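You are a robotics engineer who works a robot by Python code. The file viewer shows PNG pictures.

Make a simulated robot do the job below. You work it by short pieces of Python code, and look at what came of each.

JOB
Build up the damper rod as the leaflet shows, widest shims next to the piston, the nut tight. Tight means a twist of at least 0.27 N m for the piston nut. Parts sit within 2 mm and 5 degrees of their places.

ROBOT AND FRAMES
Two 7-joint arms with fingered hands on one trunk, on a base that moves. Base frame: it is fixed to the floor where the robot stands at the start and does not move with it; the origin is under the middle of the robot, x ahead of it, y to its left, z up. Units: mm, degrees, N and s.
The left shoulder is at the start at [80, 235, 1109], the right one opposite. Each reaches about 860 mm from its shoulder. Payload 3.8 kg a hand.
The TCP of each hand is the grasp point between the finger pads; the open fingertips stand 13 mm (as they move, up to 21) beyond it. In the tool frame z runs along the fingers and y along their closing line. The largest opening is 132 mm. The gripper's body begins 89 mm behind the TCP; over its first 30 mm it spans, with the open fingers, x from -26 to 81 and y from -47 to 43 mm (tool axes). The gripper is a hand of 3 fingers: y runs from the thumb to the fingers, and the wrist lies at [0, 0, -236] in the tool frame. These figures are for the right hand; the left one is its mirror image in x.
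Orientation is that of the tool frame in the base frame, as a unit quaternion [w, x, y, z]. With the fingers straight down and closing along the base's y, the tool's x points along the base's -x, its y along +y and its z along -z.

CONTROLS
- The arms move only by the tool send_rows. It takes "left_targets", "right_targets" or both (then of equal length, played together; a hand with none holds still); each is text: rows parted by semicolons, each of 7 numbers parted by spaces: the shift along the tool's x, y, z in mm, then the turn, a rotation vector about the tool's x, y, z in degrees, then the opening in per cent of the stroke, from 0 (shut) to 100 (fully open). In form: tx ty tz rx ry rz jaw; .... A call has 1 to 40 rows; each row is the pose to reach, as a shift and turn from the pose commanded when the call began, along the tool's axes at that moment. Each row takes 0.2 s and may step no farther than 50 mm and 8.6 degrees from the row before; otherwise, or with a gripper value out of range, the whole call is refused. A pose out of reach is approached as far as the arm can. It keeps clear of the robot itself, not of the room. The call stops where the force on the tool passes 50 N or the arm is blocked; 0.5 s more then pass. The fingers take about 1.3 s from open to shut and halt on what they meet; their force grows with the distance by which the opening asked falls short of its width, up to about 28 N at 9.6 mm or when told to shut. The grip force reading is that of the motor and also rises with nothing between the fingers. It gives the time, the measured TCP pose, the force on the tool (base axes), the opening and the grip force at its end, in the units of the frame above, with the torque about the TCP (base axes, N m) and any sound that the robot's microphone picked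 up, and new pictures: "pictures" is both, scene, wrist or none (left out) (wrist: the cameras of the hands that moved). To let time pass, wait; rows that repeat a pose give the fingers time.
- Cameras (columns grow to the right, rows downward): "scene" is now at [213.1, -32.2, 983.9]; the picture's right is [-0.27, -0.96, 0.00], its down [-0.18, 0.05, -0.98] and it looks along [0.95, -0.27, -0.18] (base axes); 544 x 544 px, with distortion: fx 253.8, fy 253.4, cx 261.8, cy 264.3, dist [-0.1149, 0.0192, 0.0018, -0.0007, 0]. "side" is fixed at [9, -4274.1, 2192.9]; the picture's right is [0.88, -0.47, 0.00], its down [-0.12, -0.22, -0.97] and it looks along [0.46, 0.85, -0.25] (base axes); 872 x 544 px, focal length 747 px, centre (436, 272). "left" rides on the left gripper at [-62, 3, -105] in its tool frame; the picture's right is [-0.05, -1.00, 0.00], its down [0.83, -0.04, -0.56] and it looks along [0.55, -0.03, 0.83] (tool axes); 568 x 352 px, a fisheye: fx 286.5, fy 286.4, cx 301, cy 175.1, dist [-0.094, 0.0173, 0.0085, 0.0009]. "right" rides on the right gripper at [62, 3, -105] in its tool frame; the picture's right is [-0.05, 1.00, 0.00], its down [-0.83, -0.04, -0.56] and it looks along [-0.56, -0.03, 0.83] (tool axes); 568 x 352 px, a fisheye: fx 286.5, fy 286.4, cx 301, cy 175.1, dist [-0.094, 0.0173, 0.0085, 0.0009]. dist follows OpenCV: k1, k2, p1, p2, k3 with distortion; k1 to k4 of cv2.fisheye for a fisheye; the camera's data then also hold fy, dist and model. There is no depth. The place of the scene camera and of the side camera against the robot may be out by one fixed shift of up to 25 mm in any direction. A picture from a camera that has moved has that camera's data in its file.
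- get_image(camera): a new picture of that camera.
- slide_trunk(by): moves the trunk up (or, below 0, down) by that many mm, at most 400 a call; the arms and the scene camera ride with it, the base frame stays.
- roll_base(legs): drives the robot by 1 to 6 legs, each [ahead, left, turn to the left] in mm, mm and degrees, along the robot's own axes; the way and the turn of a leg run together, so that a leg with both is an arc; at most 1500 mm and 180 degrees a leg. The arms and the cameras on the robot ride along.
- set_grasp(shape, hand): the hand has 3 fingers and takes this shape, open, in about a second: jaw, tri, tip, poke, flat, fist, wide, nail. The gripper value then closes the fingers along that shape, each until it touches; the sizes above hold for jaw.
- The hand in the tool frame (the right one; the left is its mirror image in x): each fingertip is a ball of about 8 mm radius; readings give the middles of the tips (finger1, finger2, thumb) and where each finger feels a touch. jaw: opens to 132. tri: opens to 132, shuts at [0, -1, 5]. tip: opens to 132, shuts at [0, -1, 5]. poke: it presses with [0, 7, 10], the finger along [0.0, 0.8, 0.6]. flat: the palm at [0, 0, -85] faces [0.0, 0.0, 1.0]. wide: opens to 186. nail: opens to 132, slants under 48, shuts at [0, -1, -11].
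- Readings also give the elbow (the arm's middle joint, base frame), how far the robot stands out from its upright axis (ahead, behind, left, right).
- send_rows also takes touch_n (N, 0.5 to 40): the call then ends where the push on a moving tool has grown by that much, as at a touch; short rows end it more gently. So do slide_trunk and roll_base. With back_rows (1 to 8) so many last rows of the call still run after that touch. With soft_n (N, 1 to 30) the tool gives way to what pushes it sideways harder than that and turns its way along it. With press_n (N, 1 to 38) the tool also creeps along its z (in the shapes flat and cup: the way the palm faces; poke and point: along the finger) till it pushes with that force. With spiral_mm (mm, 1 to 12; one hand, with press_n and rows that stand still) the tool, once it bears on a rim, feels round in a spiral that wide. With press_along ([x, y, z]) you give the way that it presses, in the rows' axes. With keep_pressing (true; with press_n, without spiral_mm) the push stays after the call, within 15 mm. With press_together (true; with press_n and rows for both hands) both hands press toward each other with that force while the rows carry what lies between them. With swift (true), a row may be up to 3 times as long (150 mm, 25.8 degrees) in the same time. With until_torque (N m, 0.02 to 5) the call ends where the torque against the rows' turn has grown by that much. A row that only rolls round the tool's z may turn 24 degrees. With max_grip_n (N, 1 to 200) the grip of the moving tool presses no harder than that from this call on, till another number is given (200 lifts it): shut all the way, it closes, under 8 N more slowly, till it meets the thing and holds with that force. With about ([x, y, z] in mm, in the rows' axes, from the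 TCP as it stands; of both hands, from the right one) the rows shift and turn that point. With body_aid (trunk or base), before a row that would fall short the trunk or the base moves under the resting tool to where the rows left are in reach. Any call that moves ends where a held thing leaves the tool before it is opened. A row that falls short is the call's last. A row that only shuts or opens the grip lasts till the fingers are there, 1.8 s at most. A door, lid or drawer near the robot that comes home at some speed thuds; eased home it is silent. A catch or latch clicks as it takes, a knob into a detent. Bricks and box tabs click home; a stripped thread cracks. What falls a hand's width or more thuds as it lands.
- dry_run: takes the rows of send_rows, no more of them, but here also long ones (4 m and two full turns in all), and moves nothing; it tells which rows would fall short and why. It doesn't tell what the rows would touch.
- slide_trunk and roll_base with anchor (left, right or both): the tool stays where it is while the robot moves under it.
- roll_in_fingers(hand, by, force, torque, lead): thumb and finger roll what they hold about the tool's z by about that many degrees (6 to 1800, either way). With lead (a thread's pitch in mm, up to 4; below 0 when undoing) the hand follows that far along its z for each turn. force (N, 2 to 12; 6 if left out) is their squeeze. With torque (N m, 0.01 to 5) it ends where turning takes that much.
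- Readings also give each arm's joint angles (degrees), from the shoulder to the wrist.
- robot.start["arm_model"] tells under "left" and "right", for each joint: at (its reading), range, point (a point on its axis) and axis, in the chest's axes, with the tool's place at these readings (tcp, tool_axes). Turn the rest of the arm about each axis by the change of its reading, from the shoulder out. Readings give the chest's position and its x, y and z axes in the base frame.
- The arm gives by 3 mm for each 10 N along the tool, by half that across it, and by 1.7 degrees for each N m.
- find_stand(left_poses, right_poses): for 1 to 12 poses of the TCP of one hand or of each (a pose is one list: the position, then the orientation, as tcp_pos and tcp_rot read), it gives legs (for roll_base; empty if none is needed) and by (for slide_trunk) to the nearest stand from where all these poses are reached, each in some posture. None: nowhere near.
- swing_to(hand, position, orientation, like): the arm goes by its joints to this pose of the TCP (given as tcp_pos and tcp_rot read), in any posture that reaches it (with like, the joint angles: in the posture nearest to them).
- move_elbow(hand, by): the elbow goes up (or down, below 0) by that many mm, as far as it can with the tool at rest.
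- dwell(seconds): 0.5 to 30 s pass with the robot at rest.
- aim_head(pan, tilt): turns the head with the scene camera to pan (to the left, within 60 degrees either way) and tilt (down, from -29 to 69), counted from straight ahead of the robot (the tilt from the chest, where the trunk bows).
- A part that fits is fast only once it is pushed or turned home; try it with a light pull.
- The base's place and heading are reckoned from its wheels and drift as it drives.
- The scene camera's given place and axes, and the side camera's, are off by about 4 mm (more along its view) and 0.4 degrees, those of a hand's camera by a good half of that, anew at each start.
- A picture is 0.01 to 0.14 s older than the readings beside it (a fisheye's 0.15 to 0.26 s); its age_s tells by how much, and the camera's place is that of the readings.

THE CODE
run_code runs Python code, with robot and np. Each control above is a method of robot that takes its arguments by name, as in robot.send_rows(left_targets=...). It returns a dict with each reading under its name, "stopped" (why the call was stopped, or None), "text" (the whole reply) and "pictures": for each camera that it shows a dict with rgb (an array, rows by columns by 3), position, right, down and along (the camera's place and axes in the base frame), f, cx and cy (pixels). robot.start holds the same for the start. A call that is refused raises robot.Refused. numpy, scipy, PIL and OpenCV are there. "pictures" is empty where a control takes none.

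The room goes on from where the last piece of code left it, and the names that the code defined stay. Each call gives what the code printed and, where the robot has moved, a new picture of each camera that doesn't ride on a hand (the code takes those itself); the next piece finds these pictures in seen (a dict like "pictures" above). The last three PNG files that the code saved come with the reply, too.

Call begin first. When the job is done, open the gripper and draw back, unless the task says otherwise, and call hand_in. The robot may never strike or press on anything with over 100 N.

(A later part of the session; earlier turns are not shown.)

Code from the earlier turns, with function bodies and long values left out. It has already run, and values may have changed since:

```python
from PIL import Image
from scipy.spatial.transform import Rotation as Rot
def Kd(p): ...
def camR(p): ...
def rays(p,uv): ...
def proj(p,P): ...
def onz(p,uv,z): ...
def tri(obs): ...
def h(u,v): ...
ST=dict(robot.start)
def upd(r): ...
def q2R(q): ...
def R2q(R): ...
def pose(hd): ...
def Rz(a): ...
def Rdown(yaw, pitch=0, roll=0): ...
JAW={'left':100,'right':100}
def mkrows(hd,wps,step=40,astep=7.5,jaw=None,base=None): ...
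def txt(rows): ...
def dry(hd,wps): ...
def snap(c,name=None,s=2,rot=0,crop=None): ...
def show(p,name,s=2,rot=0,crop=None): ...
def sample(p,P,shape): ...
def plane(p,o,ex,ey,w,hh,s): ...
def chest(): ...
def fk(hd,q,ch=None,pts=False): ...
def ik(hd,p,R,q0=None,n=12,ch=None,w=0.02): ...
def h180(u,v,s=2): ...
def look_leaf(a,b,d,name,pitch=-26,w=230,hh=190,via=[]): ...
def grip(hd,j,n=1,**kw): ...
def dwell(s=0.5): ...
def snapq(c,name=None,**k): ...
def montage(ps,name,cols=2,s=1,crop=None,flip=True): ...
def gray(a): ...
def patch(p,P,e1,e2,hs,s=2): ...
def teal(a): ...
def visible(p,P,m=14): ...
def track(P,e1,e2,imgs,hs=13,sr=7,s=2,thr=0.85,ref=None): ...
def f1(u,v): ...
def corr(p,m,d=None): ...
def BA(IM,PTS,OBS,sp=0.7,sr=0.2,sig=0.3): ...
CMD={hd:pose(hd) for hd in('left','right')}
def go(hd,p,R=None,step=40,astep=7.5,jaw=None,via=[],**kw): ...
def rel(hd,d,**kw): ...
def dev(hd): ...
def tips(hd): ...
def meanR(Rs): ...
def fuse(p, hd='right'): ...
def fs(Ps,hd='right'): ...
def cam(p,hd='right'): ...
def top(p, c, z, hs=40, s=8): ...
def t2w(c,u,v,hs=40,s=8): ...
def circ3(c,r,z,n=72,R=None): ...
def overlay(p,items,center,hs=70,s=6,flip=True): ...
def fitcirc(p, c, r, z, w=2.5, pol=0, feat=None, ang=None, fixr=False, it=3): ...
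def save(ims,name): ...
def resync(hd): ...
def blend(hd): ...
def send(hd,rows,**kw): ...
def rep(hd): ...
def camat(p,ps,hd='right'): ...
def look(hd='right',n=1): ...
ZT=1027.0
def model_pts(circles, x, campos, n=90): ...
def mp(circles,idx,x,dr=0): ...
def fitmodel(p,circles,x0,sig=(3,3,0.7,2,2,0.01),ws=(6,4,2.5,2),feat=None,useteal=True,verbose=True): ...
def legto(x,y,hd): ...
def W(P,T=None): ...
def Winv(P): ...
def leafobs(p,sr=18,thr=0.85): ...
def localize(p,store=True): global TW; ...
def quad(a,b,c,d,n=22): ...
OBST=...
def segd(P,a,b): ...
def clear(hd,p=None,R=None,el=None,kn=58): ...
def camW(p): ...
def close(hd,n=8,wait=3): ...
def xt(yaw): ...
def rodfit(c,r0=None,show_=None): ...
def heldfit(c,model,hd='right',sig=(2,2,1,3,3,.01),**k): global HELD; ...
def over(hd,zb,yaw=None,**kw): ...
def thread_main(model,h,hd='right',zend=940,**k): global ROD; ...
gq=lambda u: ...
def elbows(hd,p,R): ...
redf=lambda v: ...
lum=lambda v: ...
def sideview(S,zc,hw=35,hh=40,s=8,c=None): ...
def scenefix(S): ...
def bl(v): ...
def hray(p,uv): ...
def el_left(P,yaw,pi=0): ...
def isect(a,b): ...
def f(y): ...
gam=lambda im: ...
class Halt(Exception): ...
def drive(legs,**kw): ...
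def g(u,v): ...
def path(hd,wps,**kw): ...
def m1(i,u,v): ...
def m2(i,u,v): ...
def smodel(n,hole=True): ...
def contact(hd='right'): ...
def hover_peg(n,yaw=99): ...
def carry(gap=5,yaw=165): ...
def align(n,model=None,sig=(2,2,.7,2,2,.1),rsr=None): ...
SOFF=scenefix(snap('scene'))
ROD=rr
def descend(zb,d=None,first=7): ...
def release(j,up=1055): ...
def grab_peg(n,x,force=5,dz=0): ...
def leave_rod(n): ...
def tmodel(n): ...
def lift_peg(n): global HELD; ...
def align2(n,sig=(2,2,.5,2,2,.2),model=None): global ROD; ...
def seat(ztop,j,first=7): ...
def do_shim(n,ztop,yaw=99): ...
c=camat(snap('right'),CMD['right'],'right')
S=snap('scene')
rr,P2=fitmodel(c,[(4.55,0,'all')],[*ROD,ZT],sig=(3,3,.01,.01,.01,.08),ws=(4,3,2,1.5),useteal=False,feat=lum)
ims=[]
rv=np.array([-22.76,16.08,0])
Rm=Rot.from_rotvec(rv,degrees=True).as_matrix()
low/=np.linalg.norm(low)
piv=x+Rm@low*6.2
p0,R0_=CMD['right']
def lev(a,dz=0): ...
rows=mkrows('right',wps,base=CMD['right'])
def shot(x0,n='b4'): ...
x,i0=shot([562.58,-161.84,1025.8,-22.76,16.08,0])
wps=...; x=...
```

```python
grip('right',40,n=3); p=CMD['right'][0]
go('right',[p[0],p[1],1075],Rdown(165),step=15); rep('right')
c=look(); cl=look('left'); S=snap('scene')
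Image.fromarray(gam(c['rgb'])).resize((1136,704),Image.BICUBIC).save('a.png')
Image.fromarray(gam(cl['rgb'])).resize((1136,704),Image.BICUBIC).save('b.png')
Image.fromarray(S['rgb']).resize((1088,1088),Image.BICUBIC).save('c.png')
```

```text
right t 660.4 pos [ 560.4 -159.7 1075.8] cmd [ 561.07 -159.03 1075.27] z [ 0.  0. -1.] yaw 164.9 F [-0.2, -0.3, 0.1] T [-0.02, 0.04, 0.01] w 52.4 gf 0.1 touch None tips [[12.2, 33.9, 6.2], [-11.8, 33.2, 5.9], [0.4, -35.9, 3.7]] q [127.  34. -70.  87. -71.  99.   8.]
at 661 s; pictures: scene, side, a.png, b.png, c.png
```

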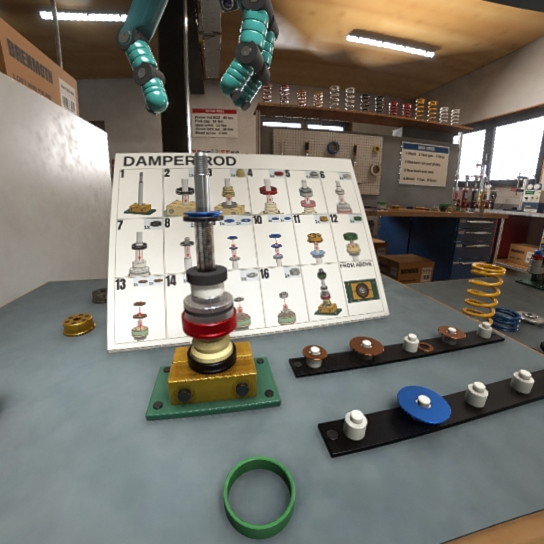

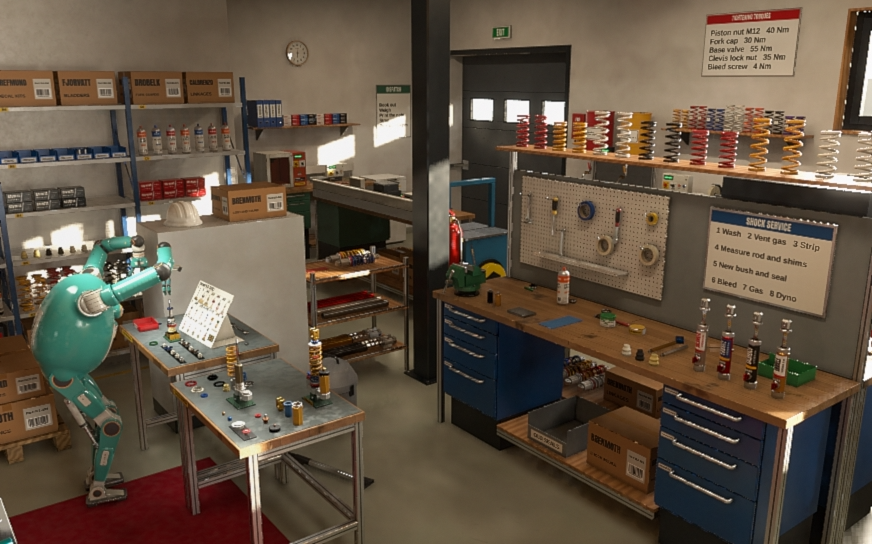

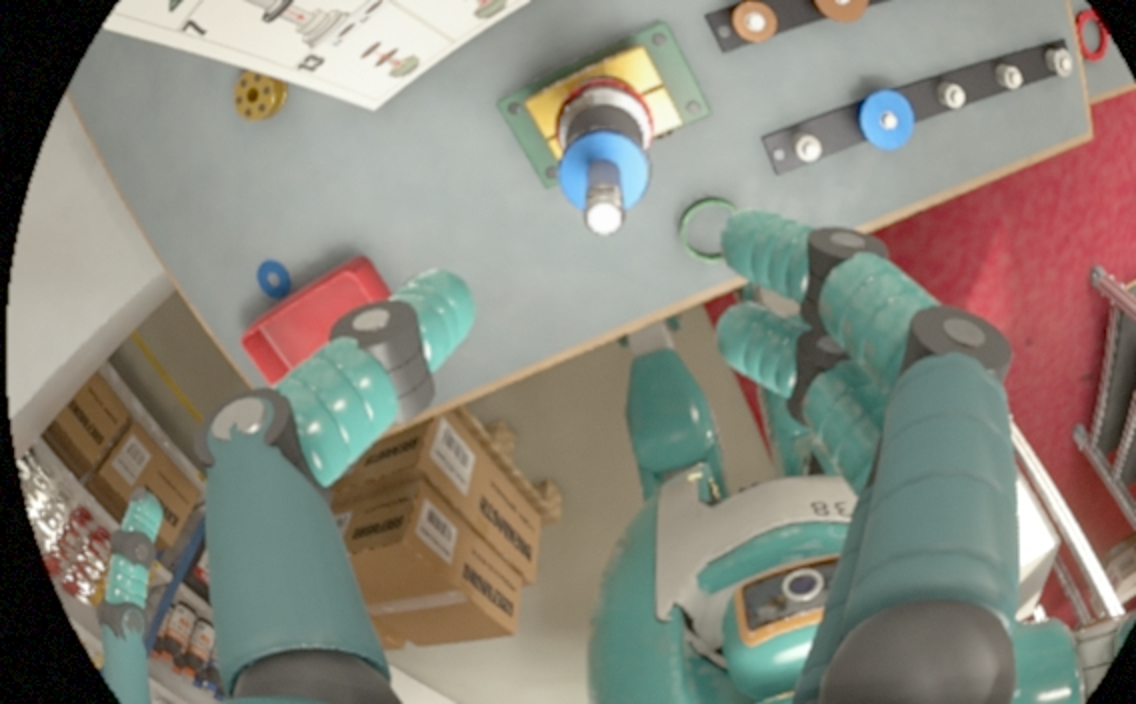

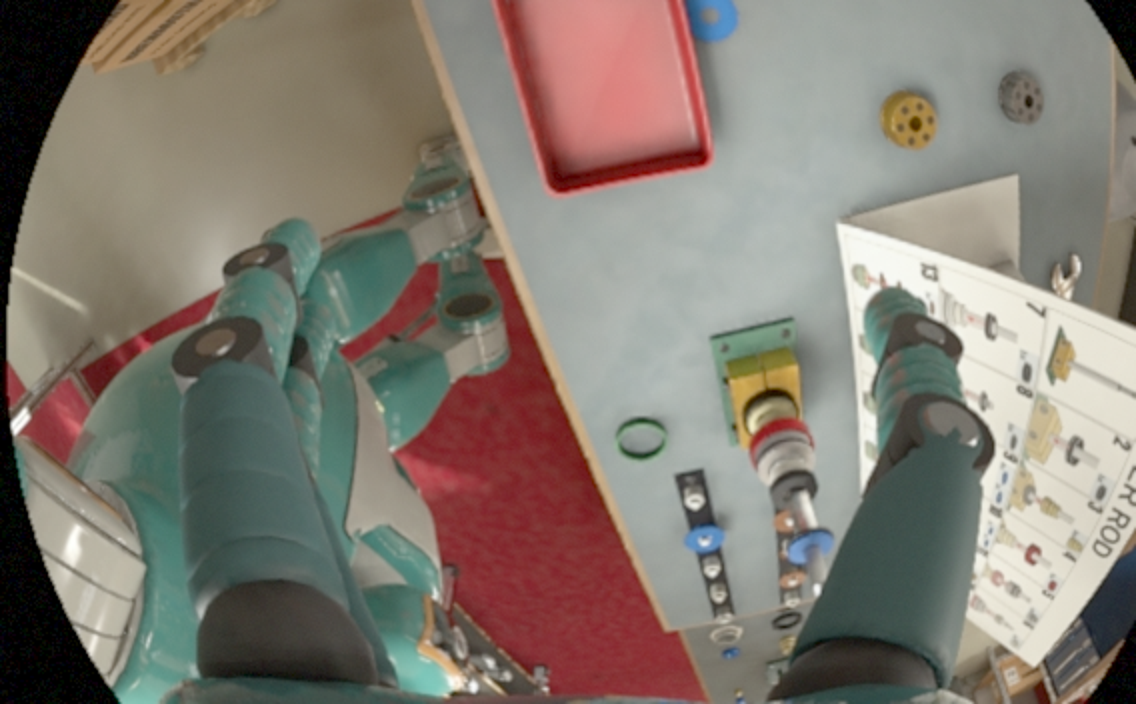

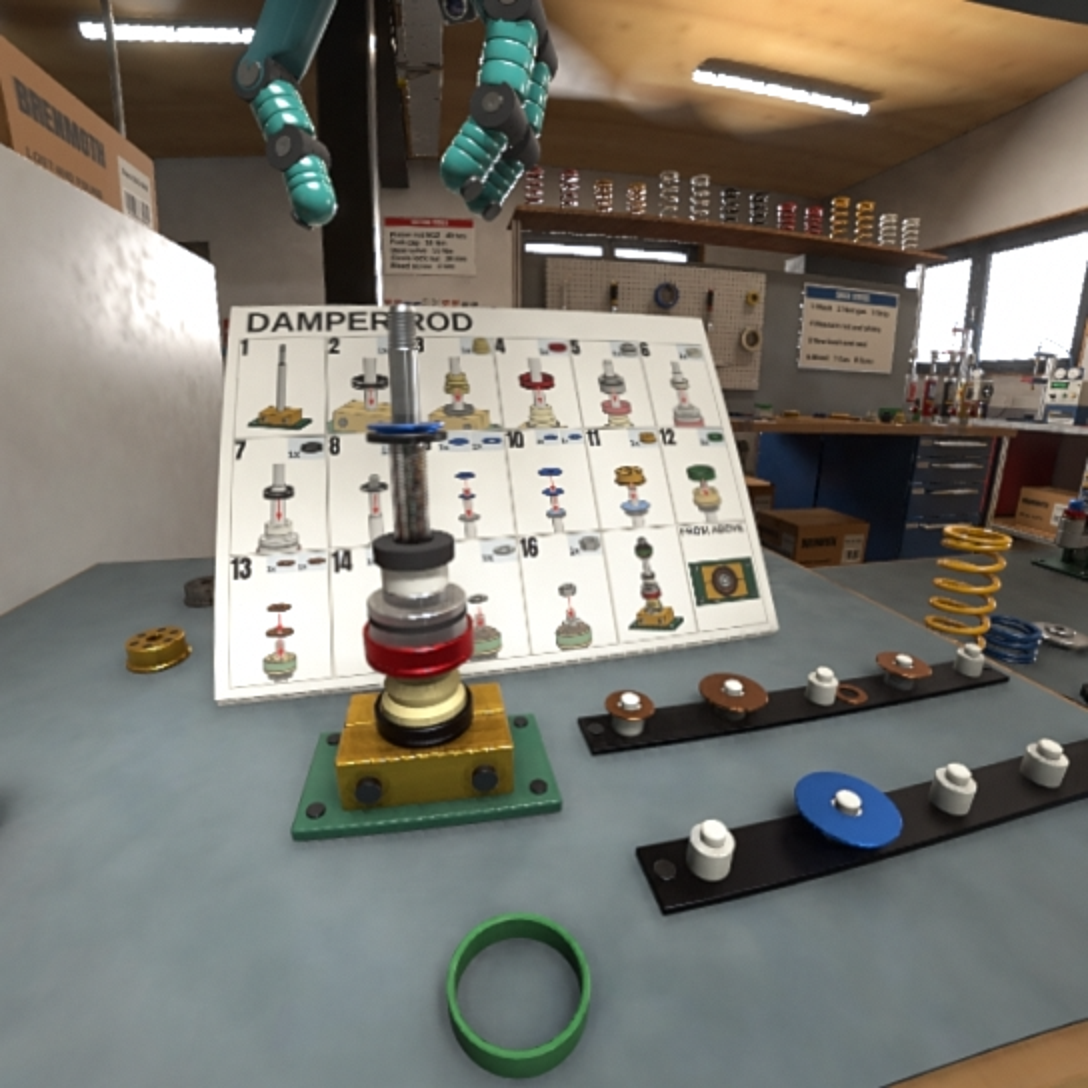

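```python
print(onz(cl,[[355,8]],802), onz(c,[[137,139]],802))
print({k:(v.min(0),v.max(0)) for k,v in OBST.items()})
rep('left'); print(ST['left_elbow'], ST['robot x, y, heading'], chest() if True else '')
save([gam(top(cl,[530,130],802,110,4))],'a')
```

```text
[532.52 139.4  802.  ] [531.89 140.45 802.  ]
{'leaf': (array([ 601.76, -424.57,  801.53]), array([ 855.37,   23.62, 1063.83])), 'rod': (array([ 548., -157.,  840.]), array([ 548., -157., 1020.])), 'cab': (array([510., 357., 800.]), array([1082.,  807., 1322.])), 'spring': (array([ 730.22, -669.1 ,  760.  ]), array([ 774., -628.,  880.]))}
left t 661.4 pos [ 454.4   83.6 1075. ] cmd [ 453.9   82.6 1075.2] z [-0.01 -0.   -1.  ] yaw 80.0 F [0.5, -0.1, 0.6] T [0.0, 0.03, 0.0] w 131.2 gf 0.0 touch None tips [[-12.8, 73.7, 4.4], [11.9, 74.2, 6.1], [-0.2, -75.2, 4.3]] q [122. 102. -70. 130. -58. 100.  50.]
[285.4, 322.7, 1246.9] [126.7, -203.0, -0.5] (array([ 150.3, -204.3, 1124.9]), array([[ 0.94,  0.01,  0.35],
       [-0.01,  1.  , -0.  ],
       [-0.35,  0.  ,  0.94]]))
at 661 s; pictures: a.png
```

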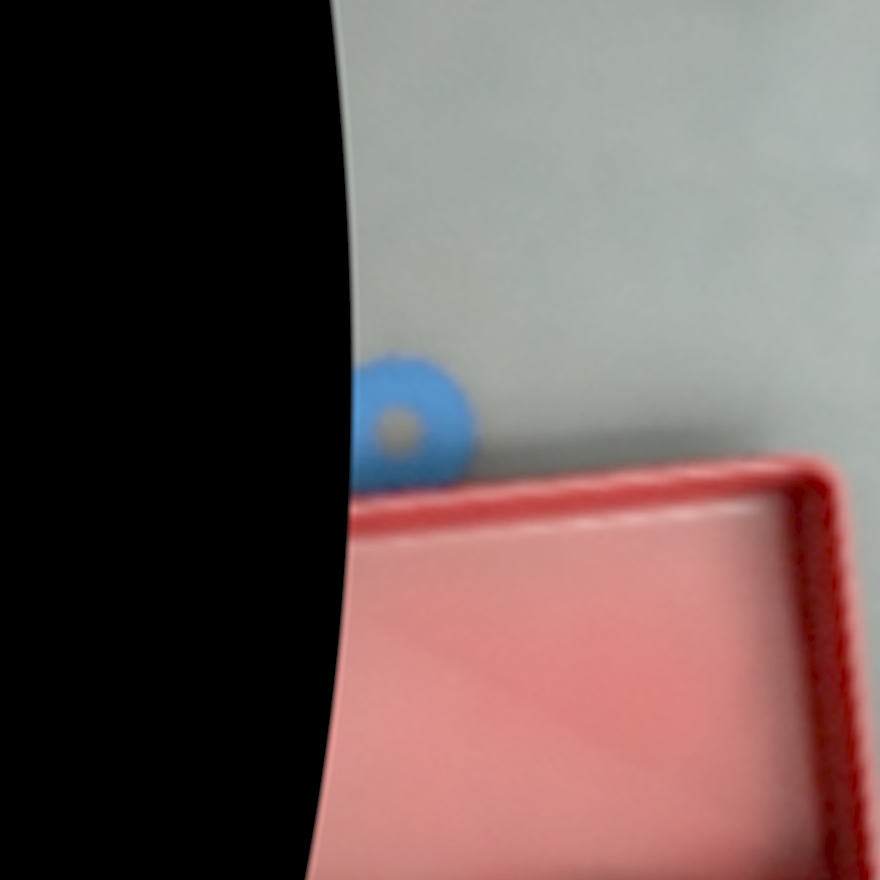

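```python
B4=np.array([532.3,140.0])
for z in (1000,900,800):
    el_left(Winv([*B4,z]),5)
el_left(Winv([*ROD,1030]),15)
el_left(Winv([*ROD,1030]),5)
el_left(Winv([*ROD,975]),15)
print(dry('left',[([500,110,1000],Rdown(40)),([*B4,900],Rdown(5)),([*B4,798],Rdown(5))]))
```

```text
[ 515.96  144.38 1000.  ] 5 [106. 101. -74. 119. -72.  90. -41.] [ 280.  328. 1225.] {}
[515.96 144.38 900.  ] 5 [ 89.  98. -72. 122. -83.  78. -39.] [ 291.  332. 1195.] {}
[515.96 144.38 800.  ] 5 [ 75.  91. -72. 119. -95.  68. -36.] [ 311.  331. 1149.] {}
[ 547.46 -157.42 1030.  ] 15 [131.  52. -86. 104. -66.  85.   3.] [ 459.  128. 1278.] {'rod': ('f2', 17)}
[ 547.46 -157.42 1030.  ] 5 [131.  52. -86. 104. -66.  85.  -7.] [ 459.  128. 1278.] {'rod': ('f2', 17)}
[ 547.46 -157.42  975.  ] 15 [125.  51. -87. 107. -72.  81.   6.] [ 471.  129. 1249.] {'rod': ('f2', 16)}
every row is in reach
left fingertips at the last pose, as now bent (base frame): [[537.0, 215.0, 794.0], [513.0, 213.0, 793.0], [539.0, 66.0, 795.0]]
at 661 s; pictures: scene, side
```

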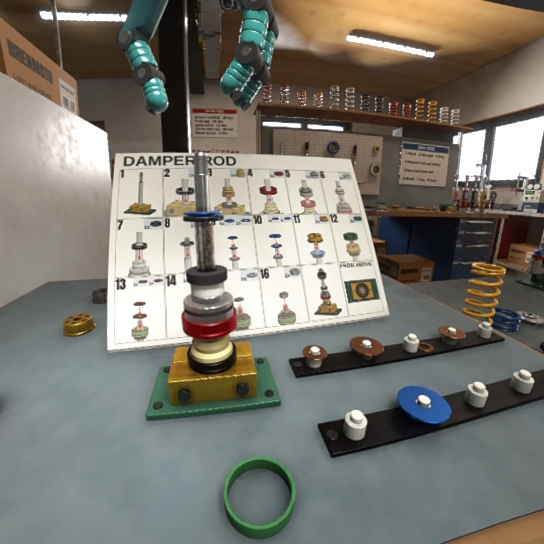

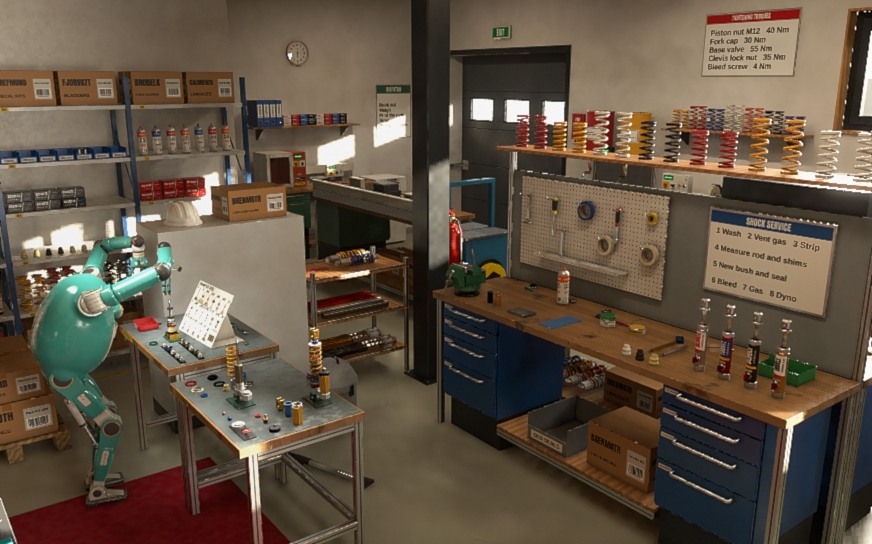

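```python
path('right',[([520,-300,1075],Rdown(135)),([490,-430,1050],Rdown(105))],step=35)
r=upd(robot.set_grasp(shape='nail',hand='left')); JAW['left']=100; print(r['text'][:300])
path('left',[([500,110,1000],Rdown(40)),([*B4,900],Rdown(5))],step=30,jaw=46/1.32)
path('left',[([*B4,850],Rdown(5))],step=15); rep('left')
c=look('left'); x,P=fitmodel(c,smodel('b4'),[*B4,801],sig=(3,3,.5,.3,.3,.2))
Image.fromarray(gam(c['rgb'])).resize((1136,704),Image.BICUBIC).save('b.png')
save([gam(overlay(c,[(P[::2],(0,255,0))],x[:3],hs=80,s=5)),gam(top(c,x,802,50,8))],'a')
```

```text
time: 664.9
left_tcp_pos: [454.4, 83.6, 1075.0]
left_tcp_rot: [-0.003, -0.643, 0.766, 0.001]
left_force: [-0.1, -0.8, -0.2]
left_ft_torque: [-0.01, 0.02, 0.02]
left_grip_width: 131.2
left_finger_force: 0.0
left_shape: nail
left_fingertips: [[-12.8, 73.7, 4.4], [11.9, 74.2, 6.1], [-0.2, -75.2, 4.3]]

left t 669.5 pos [533.4 141.1 850.2] cmd [532.67 140.37 850.07] z [ 0.  0. -1.] yaw 5.0 F [0.5, -0.5, 0.4] T [0.0, 0.0, 0.0] w 44.3 gf 0.0 touch None tips [[-11.5, 30.8, -11.1], [12.0, 30.5, -11.3], [0.5, -32.8, -12.1]] q [ 89.  95. -81. 121. -89.  70. -38.]
fit [530.08 142.3  800.07   0.03  -0.02  -0.08] n 176 / 176 med 0.25 inl 0.72
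at 670 s; pictures: scene, side, b.png, a.png
```

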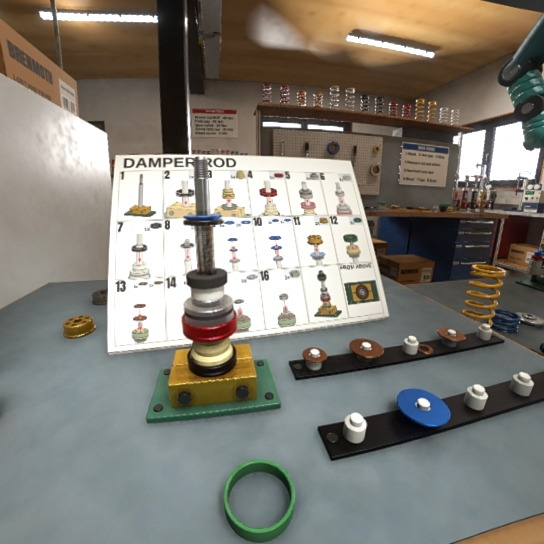

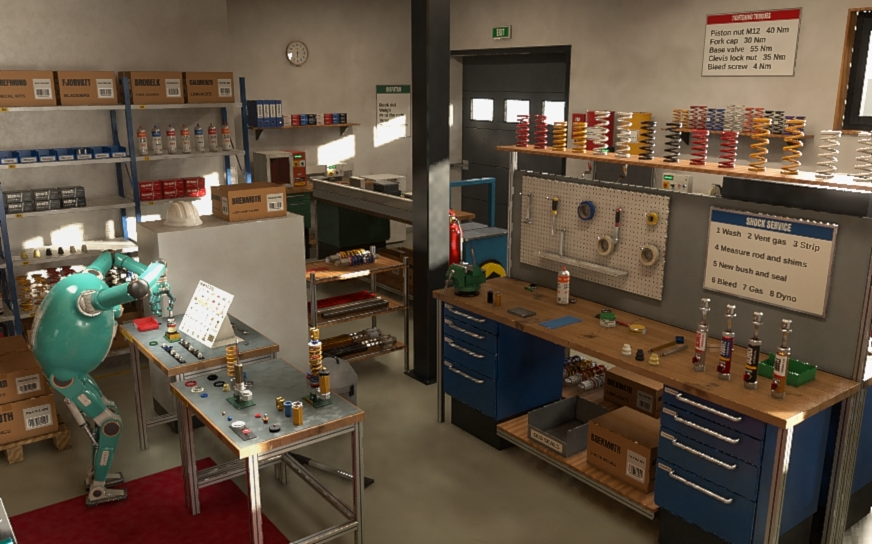

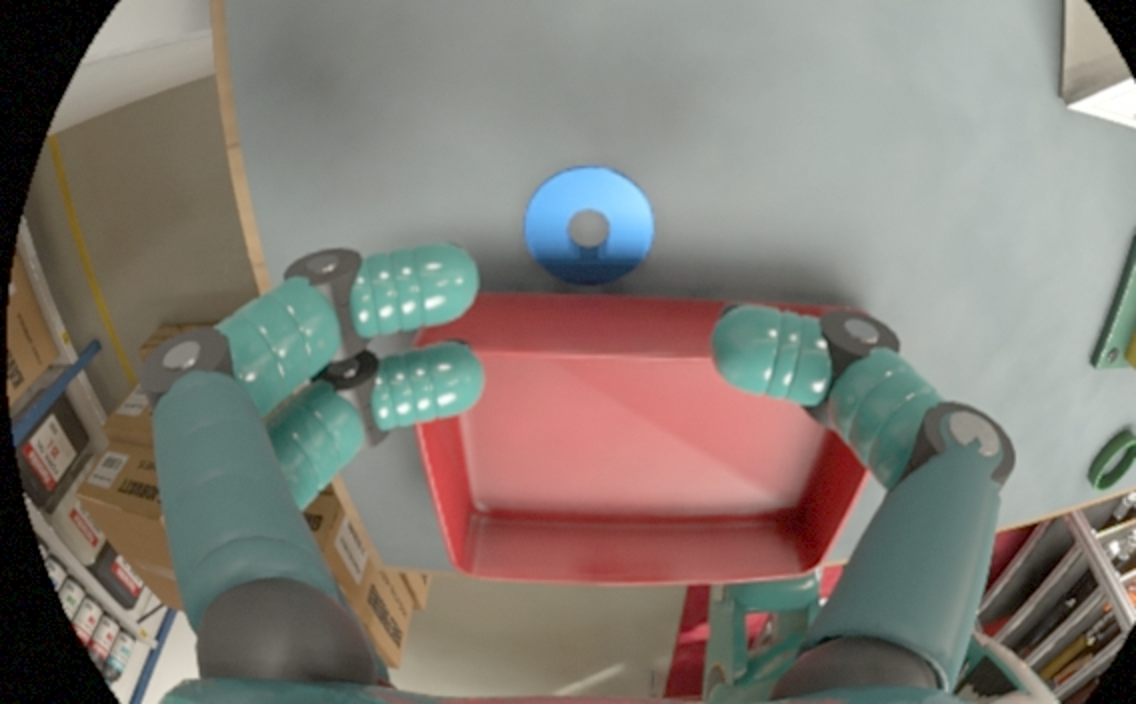

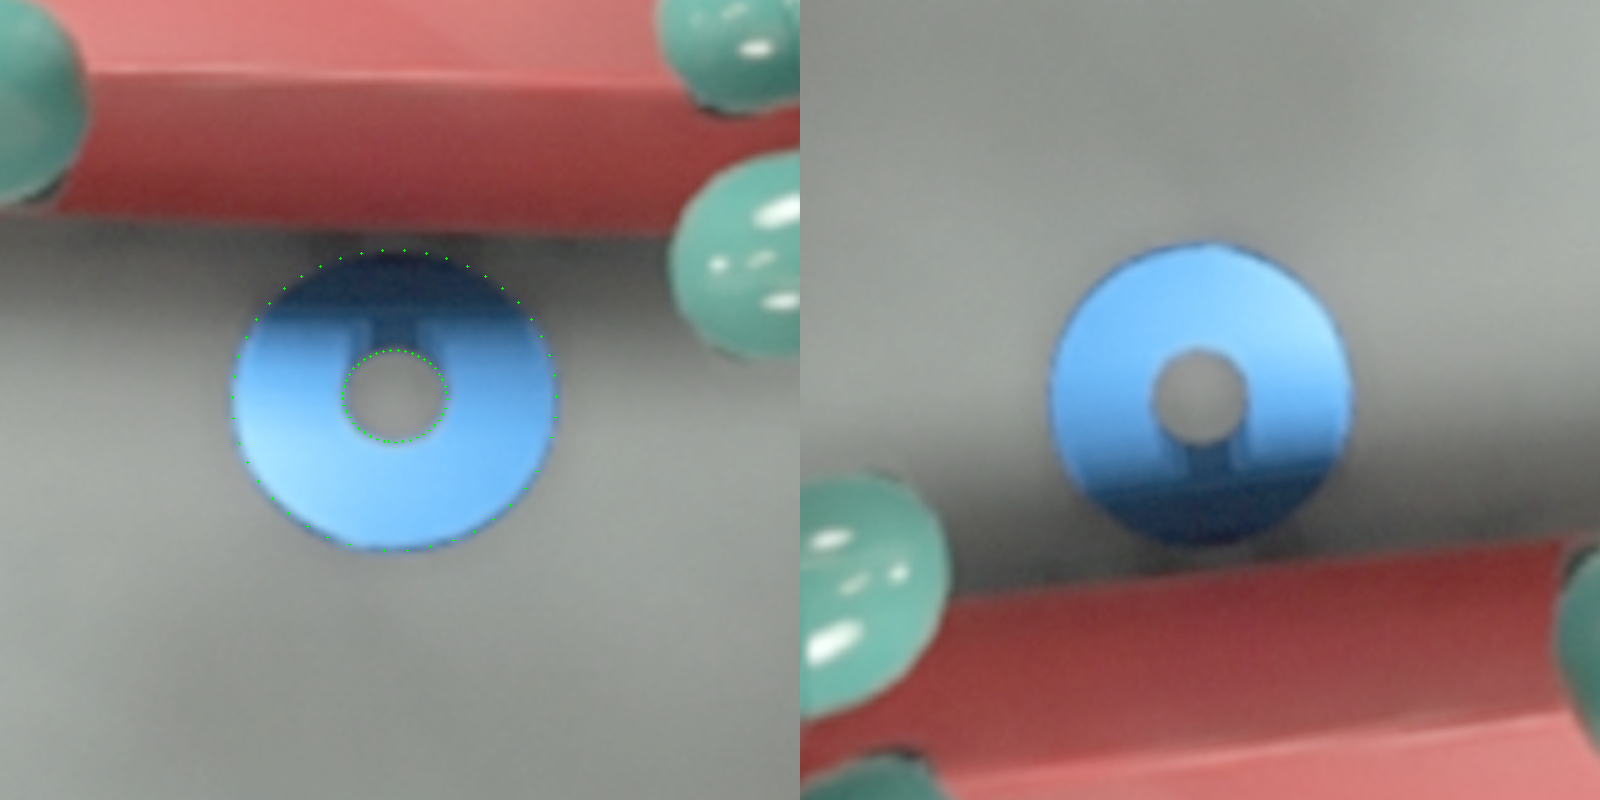

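```python
B4=x[:2].copy()
r=go('left',[B4[0]+1,B4[1],838],Rdown(-3),step=6); 
r=go('left',[B4[0]+1,B4[1],804],step=3,touch_n=1.5); rep('left')
c=look('left'); x,P=fitmodel(c,smodel('b4'),[*B4,800.5],sig=(3,3,.5,.3,.3,.2))
p,R=c['tcp']; print(R.T@(x[:3]-p))
Image.fromarray(gam(c['rgb'])).resize((1136,704),Image.BICUBIC).save('b.png')
save([gam(overlay(c,[(P[::2],(0,255,0))],x[:3],hs=100,s=5))],'a')
```

```text
left t 673.9 pos [530.8 142.3 805.1] cmd [531.03 142.3  804.22] z [ 0.  0. -1.] yaw -2.6 F [-0.4, -0.4, 0.6] T [0.02, 0.03, -0.03] w 44.3 gf 0.1 touch None tips [[-11.5, 30.8, -11.1], [12.0, 30.5, -11.3], [0.5, -32.8, -12.1]] q [ 84.  92. -83. 120. -94.  66. -44.]
fit [530.7  143.49 799.07  -0.05  -0.08   0.01] n 173 / 173 med 0.24 inl 0.67
[0.39 1.16 5.15]
at 674 s; pictures: scene, side, b.png, a.png
```

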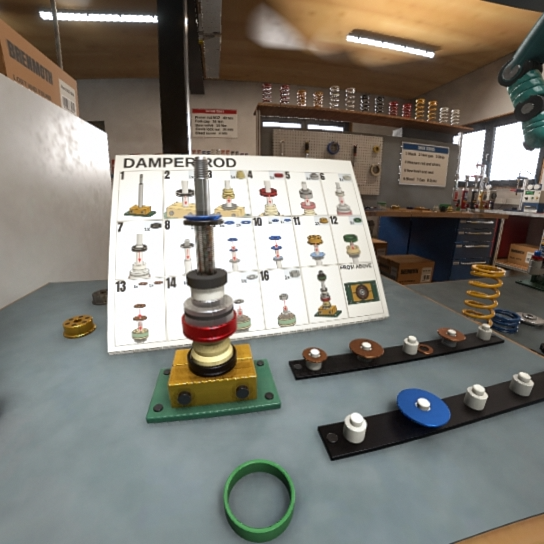

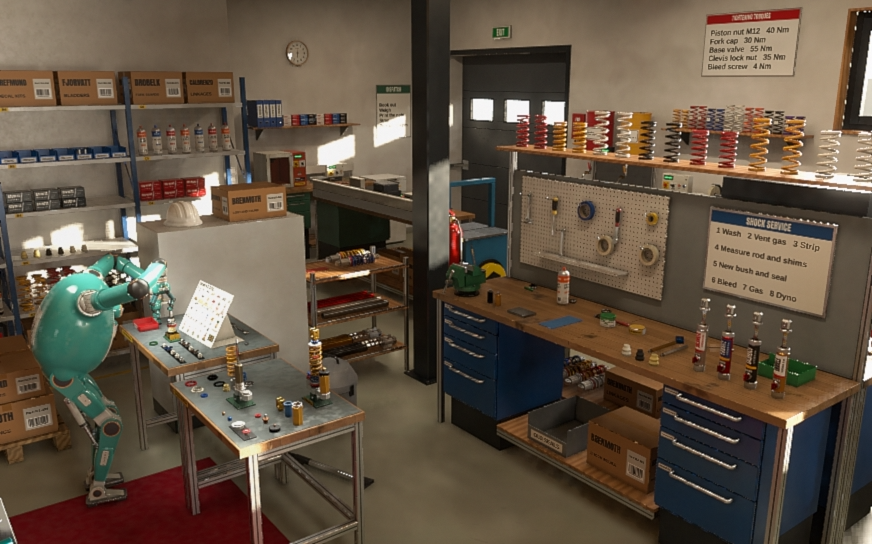

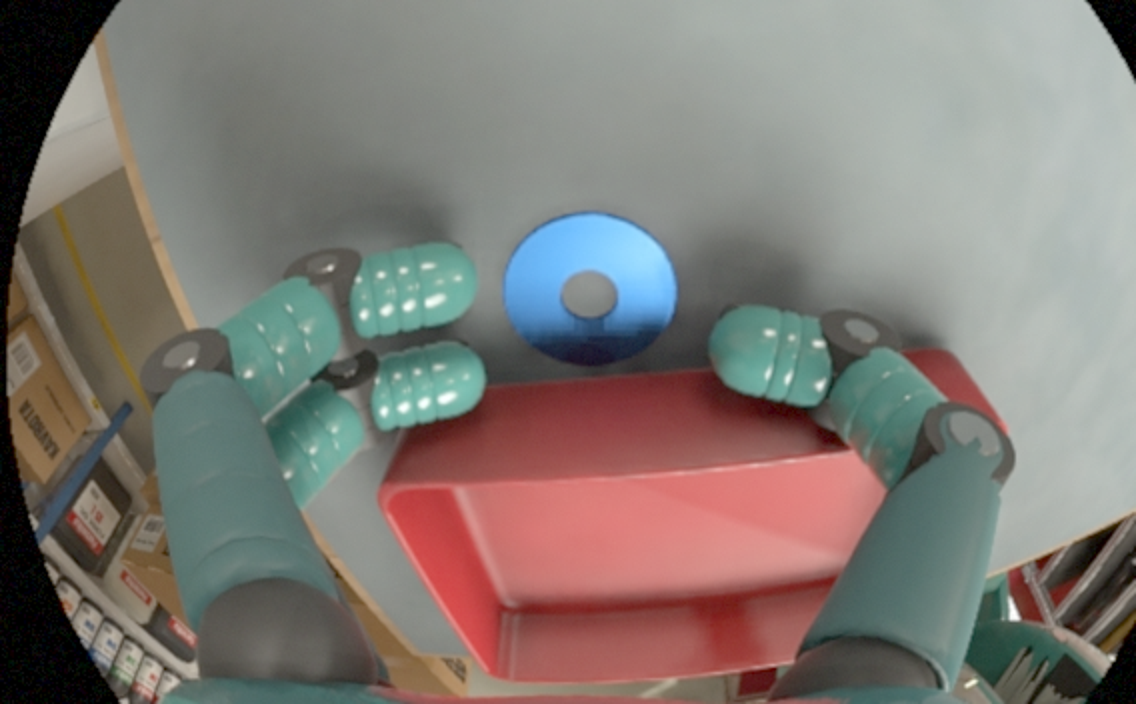

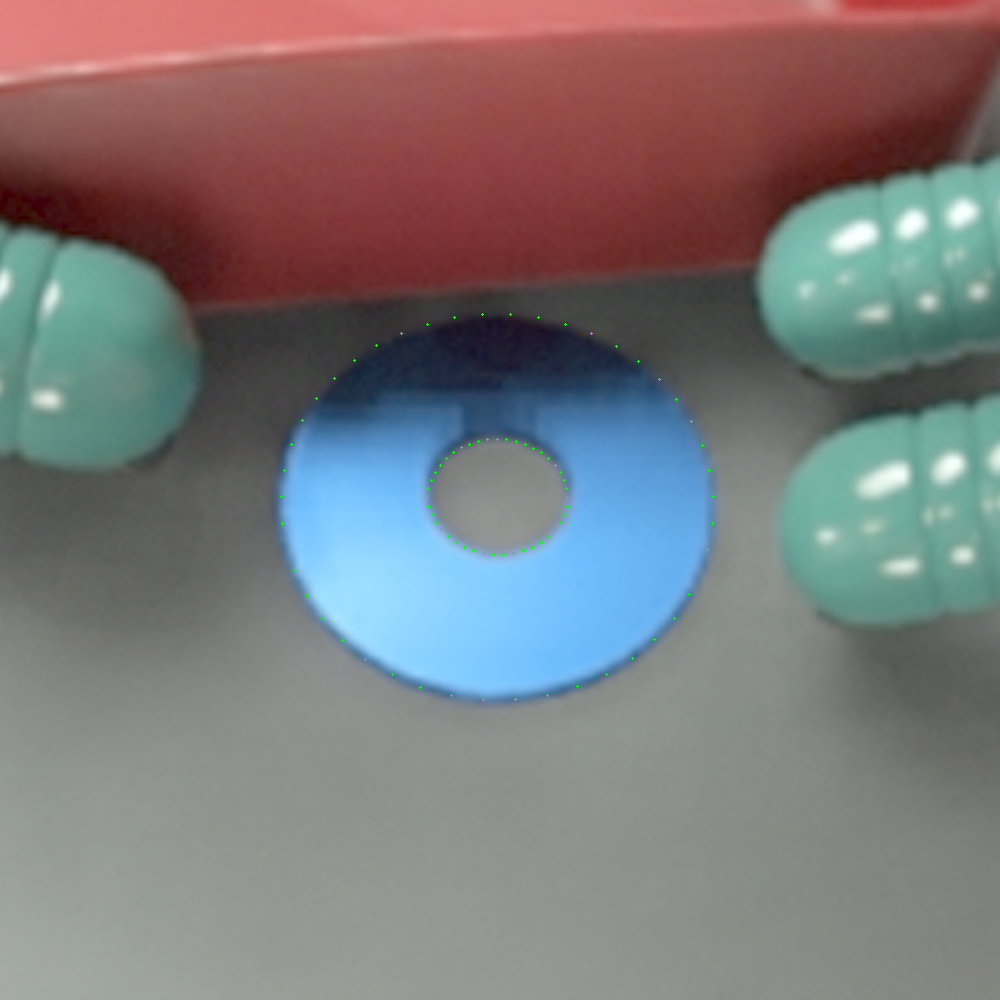

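```python
j=JAW['left']
r=send('left',[[0,0,0,0,0,0,j]]*6,press_n=3); rep('left')
if r['stopped']: raise Halt()
r=send('left',[[0,0,0,0,0,0,0]]*6,press_n=3,max_grip_n=5); rep('left')
if r['stopped']: raise Halt()
r=rel('left',[0,0,8],step=4); rep('left')
c=look('left'); HELD=np.array([0,1,-4.]); x,P=heldfit(c,tmodel('b4'),hd='left',sig=(2,2,1.5,5,5,.15)); print(HELD)
save([gam(overlay(c,[(P[::2],(0,255,0))],x[:3],hs=90,s=5))],'a')
```

```text
left t 675.9 pos [530.9 141.  798.5] cmd [530.9 141.  798.5] z [ 0.  0. -1.] yaw -2.6 F [0.5, -0.3, -0.3] T [-0.02, -0.01, 0.0] w 44.3 gf 0.1 touch None tips [[-11.5, 30.8, -11.1], [12.0, 30.5, -11.3], [0.5, -32.8, -12.1]] q [ 83.  92. -83. 120. -95.  65. -44.]
left t 678.7 pos [530.6 141.3 797.6] cmd [530.6 141.3 797.6] z [ 0. -0. -1.] yaw -2.6 F [-1.0, -0.2, 3.5] T [-0.06, -0.01, -0.01] w 28.4 gf 5.0 touch [[-7.3, 17.1, -3.2], [7.4, 16.4, -2.4], [-0.5, -20.0, -2.8]] tips [[-11.9, 21.7, -10.6], [11.8, 21.2, -11.3], [0.4, -25.4, -11.7]] q [ 83.  92. -83. 119. -95.  65. -44.]
left t 679.4 pos [530.2 142.3 804.8] cmd [530.4 141.8 805.2] z [ 0.  0. -1.] yaw -2.6 F [-0.8, 0.1, -1.2] T [0.02, 0.0, 0.0] w 28.2 gf 4.9 touch [[-7.2, 17.2, -2.5], [6.4, 16.2, -3.1], [-2.2, -19.1, -3.4]] tips [[-11.9, 21.7, -10.6], [11.8, 21.2, -11.3], [0.1, -24.6, -10.1]] q [ 83.  92. -82. 120. -94.  66. -44.]
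fit [529.57 141.04 808.33   0.96   0.18   0.  ] n 155 / 180 med 0.10 inl 0.99
[ 0.79 -0.8  -3.13]
at 680 s; pictures: scene, side, a.png
```

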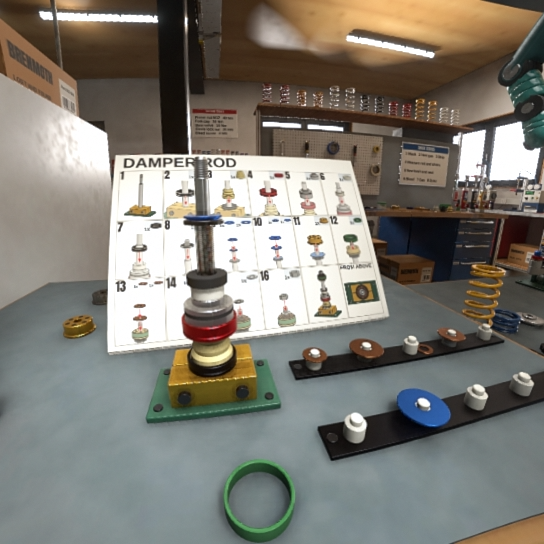

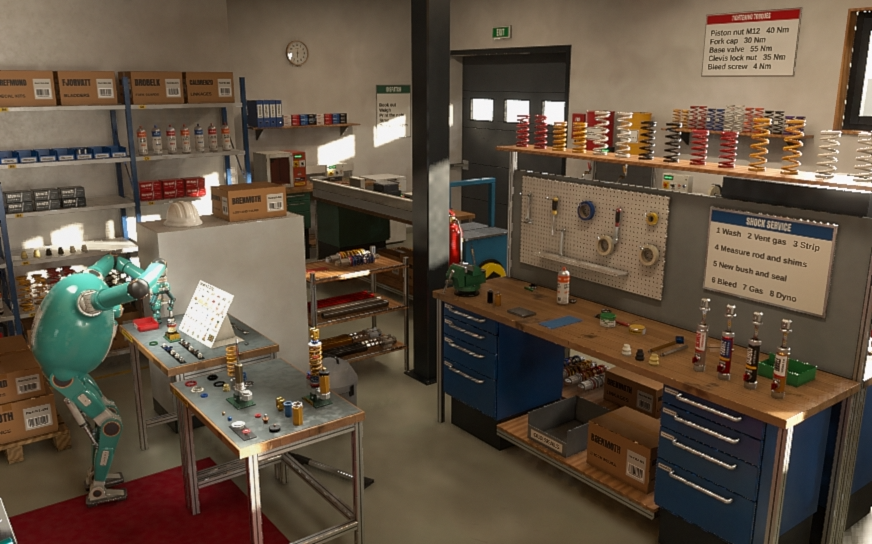

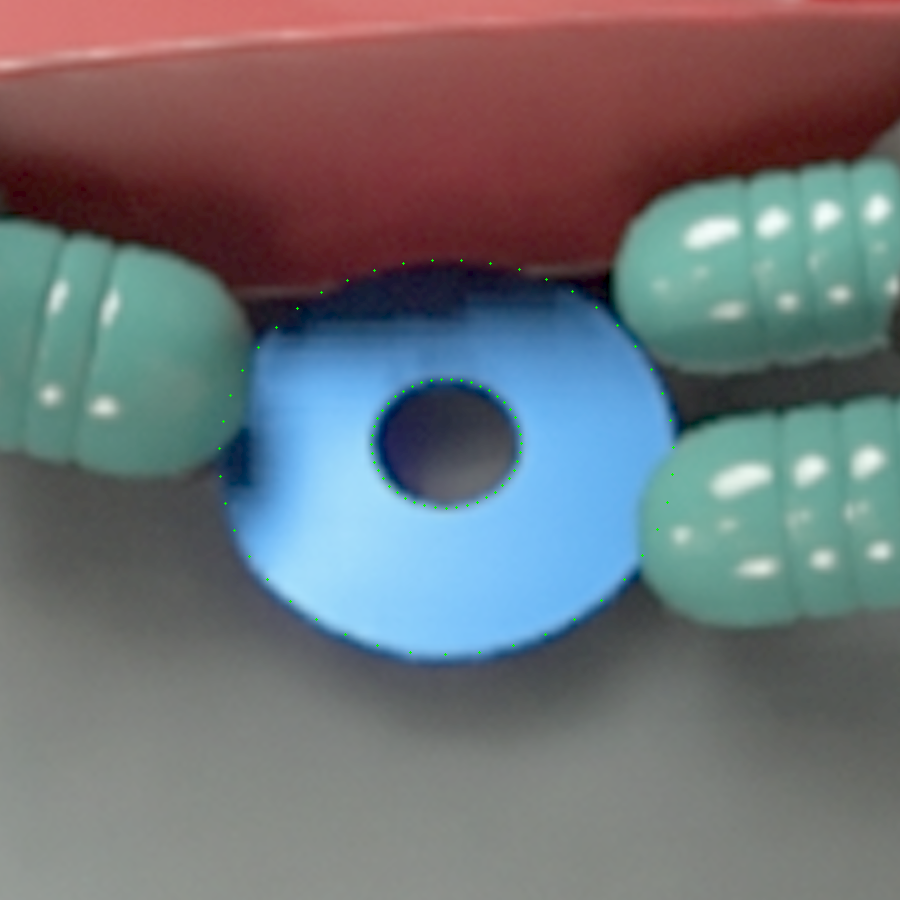

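```python
for i in range(3):
    r=grip('left',0,n=8); print(ST['time'],ST['left_touch'],ST['left_fingertips'],ST['left_grip_width'])
c=look('left'); x,P=heldfit(c,tmodel('b4'),hd='left',sig=(2,2,1.5,5,5,.15)); print(HELD)
```

```text
681.6 [[-6.9, 17.2, -3.4], [6.8, 15.6, -3.2], [-2.2, -19.3, -3.2]] [[-11.9, 21.7, -10.6], [11.8, 21.2, -11.3], [0.1, -24.6, -10.1]] 28.2
683.3 [[-7.4, 17.2, -3.0], [7.2, 15.5, -2.9], [-2.0, -18.8, -3.3]] [[-11.9, 21.7, -10.6], [11.8, 21.2, -11.3], [0.1, -24.6, -10.1]] 28.2
685.0 [[-7.0, 17.2, -3.3], [6.9, 15.6, -3.0], [-2.0, -18.7, -3.0]] [[-11.9, 21.7, -10.6], [11.8, 21.2, -11.3], [0.1, -24.6, -10.1]] 28.2
fit [529.55 141.03 808.32   1.09   0.47  -0.01] n 145 / 180 med 0.10 inl 0.99
[ 0.81 -0.81 -3.12]
at 686 s; pictures: scene, side
```

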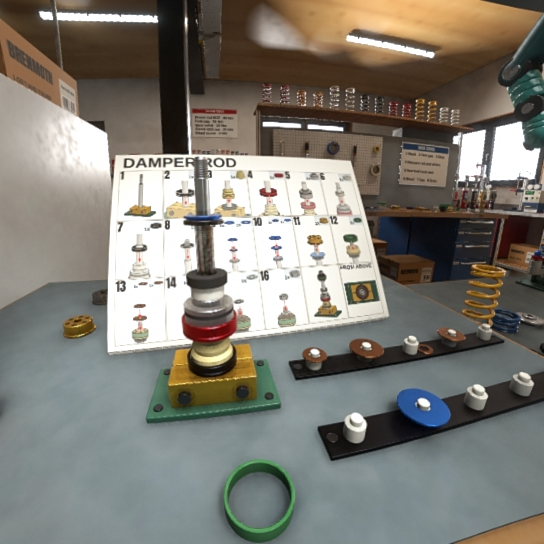

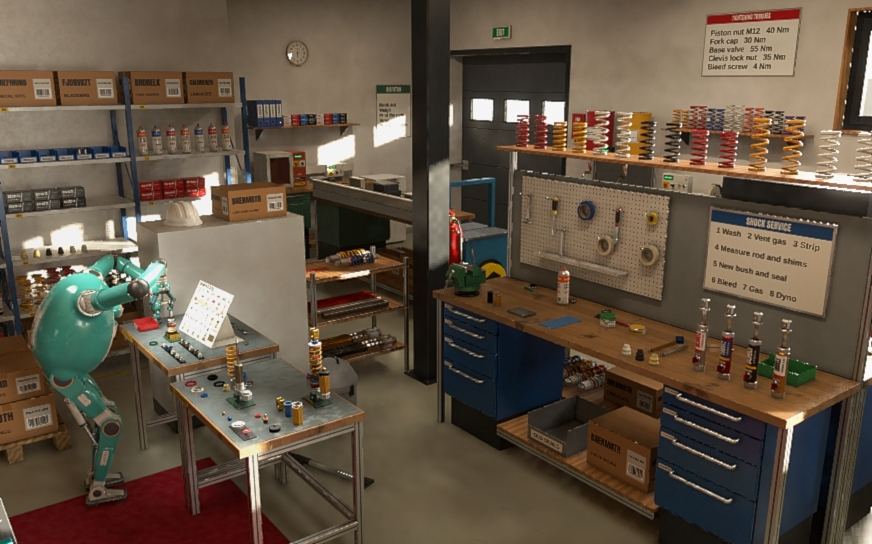

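```python
def alignh(hd,n,model=None,sig=(2,2,.5,2,2,.15),hs=55):
    c=look(hd); x,P=heldfit(c,model or tmodel(n),hd=hd,sig=sig)
    rr,P2=fitmodel(c,[(4.55,0,'all')],[*ROD,ZT],sig=(3,3,.01,.01,.01,.08),ws=(4,3,2,1.5),useteal=False,feat=lum)
    d=rr[:2]-x[:2]; S=snap('scene'); print('offset',d,'gap',x[2]-ZT,'HELD',HELD,'touch',ST[hd+'_touch'],'F',ST[hd+'_force'])
    return d,rr[:2],[overlay(c,[(P[::2],(0,255,0)),(P2[::3],(255,0,0))],x[:3],hs=hs,s=330//hs),sideview(S,ZT,30,25,10)[0]]
r=rel('left',[2,0,45],step=8,touch_n=2.5)
if r['stopped']: raise Halt()
path('left',[([535,60,950],Rdown(8)),([550,-70,1050],Rdown(15))],step=15)
r=over('left',ZT+22,step=12); r=over('left',ZT+4,step=4,touch_n=2)
d,rr,ims=alignh('left','b4'); save(ims,'a')
```

```text
fit [ 562.29 -161.96 1031.3     0.43    0.27    0.03] n 156 / 180 med 0.18 inl 0.85
fit [ 562.22 -161.62 1027.      0.     -0.     -0.17] n 90 / 90 med 0.49 inl 0.51
offset [-0.07  0.34] gap 4.301973445921021 HELD [ 0.99 -0.78 -2.98] touch [[-7.1, 16.4, -3.0], [7.2, 15.5, -3.2], [-0.1, -19.1, -3.0]] F [-0.5, 1.1, -0.5]
at 697 s; pictures: scene, side, a.png
```

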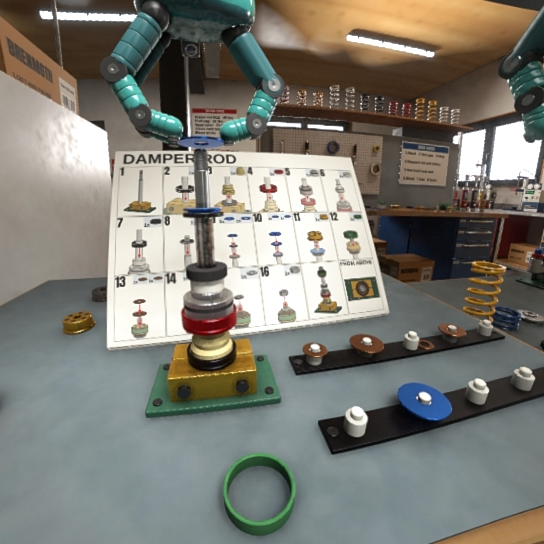

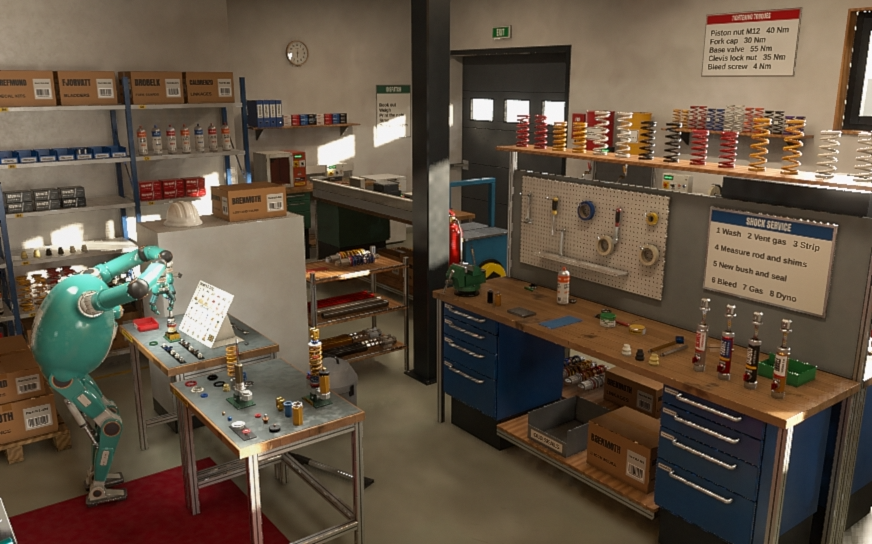

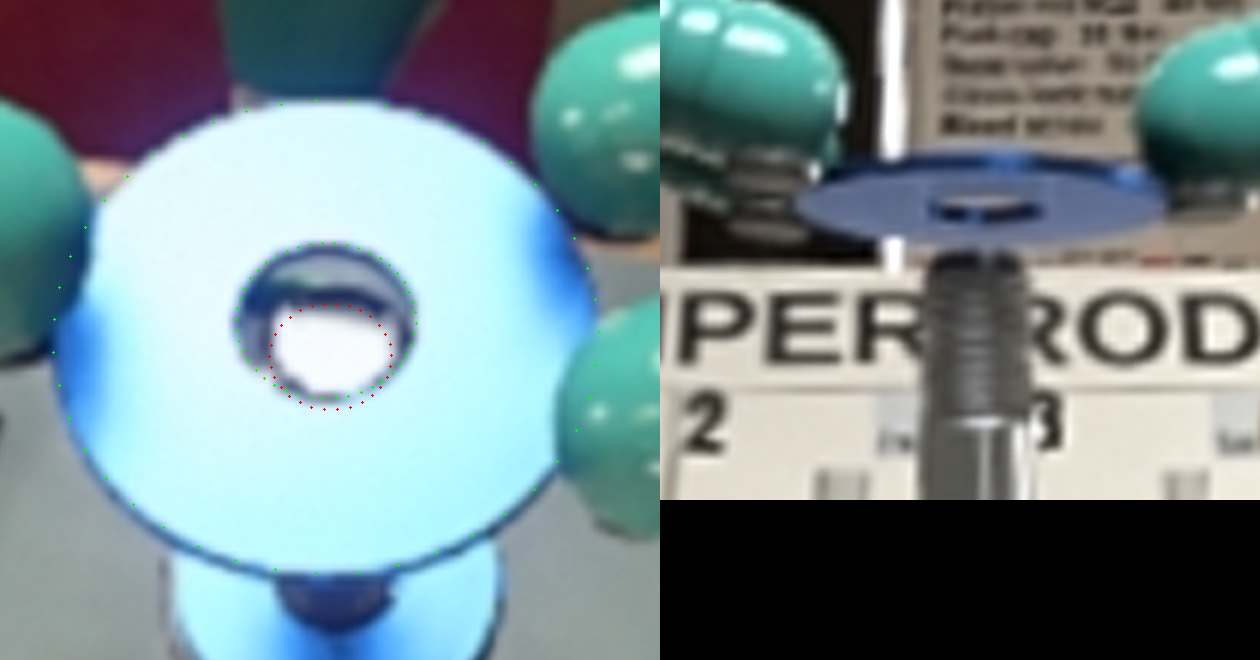

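```python
r=rel('left',[0,0.6,-2.8],step=0.8,touch_n=1.5); rep('left')
d,rr,ims=alignh('left','b4'); save(ims,'a')
```

```text
left t 697.7 pos [ 563.3 -160.4 1025.8] cmd [ 563.12 -160.37 1025.59] z [ 0. -0. -1.] yaw 14.9 F [0.1, 0.0, 0.3] T [-0.03, 0.03, 0.01] w 28.2 gf 4.9 touch [[-6.3, 16.6, -3.3], [7.0, 15.1, -3.7], [-0.6, -19.5, -2.4]] tips [[-11.9, 21.7, -10.6], [11.8, 21.2, -11.3], [0.1, -24.6, -10.1]] q [121.  50. -72. 104. -72.  95.   7.]
fit [ 562.24 -161.43 1028.28    0.5     0.5     0.07] n 157 / 180 med 0.13 inl 0.98
fit [ 560.6  -161.21 1027.     -0.      0.      0.05] n 90 / 90 med 0.15 inl 0.89
offset [-1.64  0.22] gap 1.2790480717003447 HELD [ 1.12 -0.8  -2.69] touch [[-7.0, 17.0, -3.6], [6.6, 15.2, -2.9], [-1.3, -18.5, -3.5]] F [-0.6, 0.4, -0.3]
at 698 s; pictures: scene, side, a.png
```

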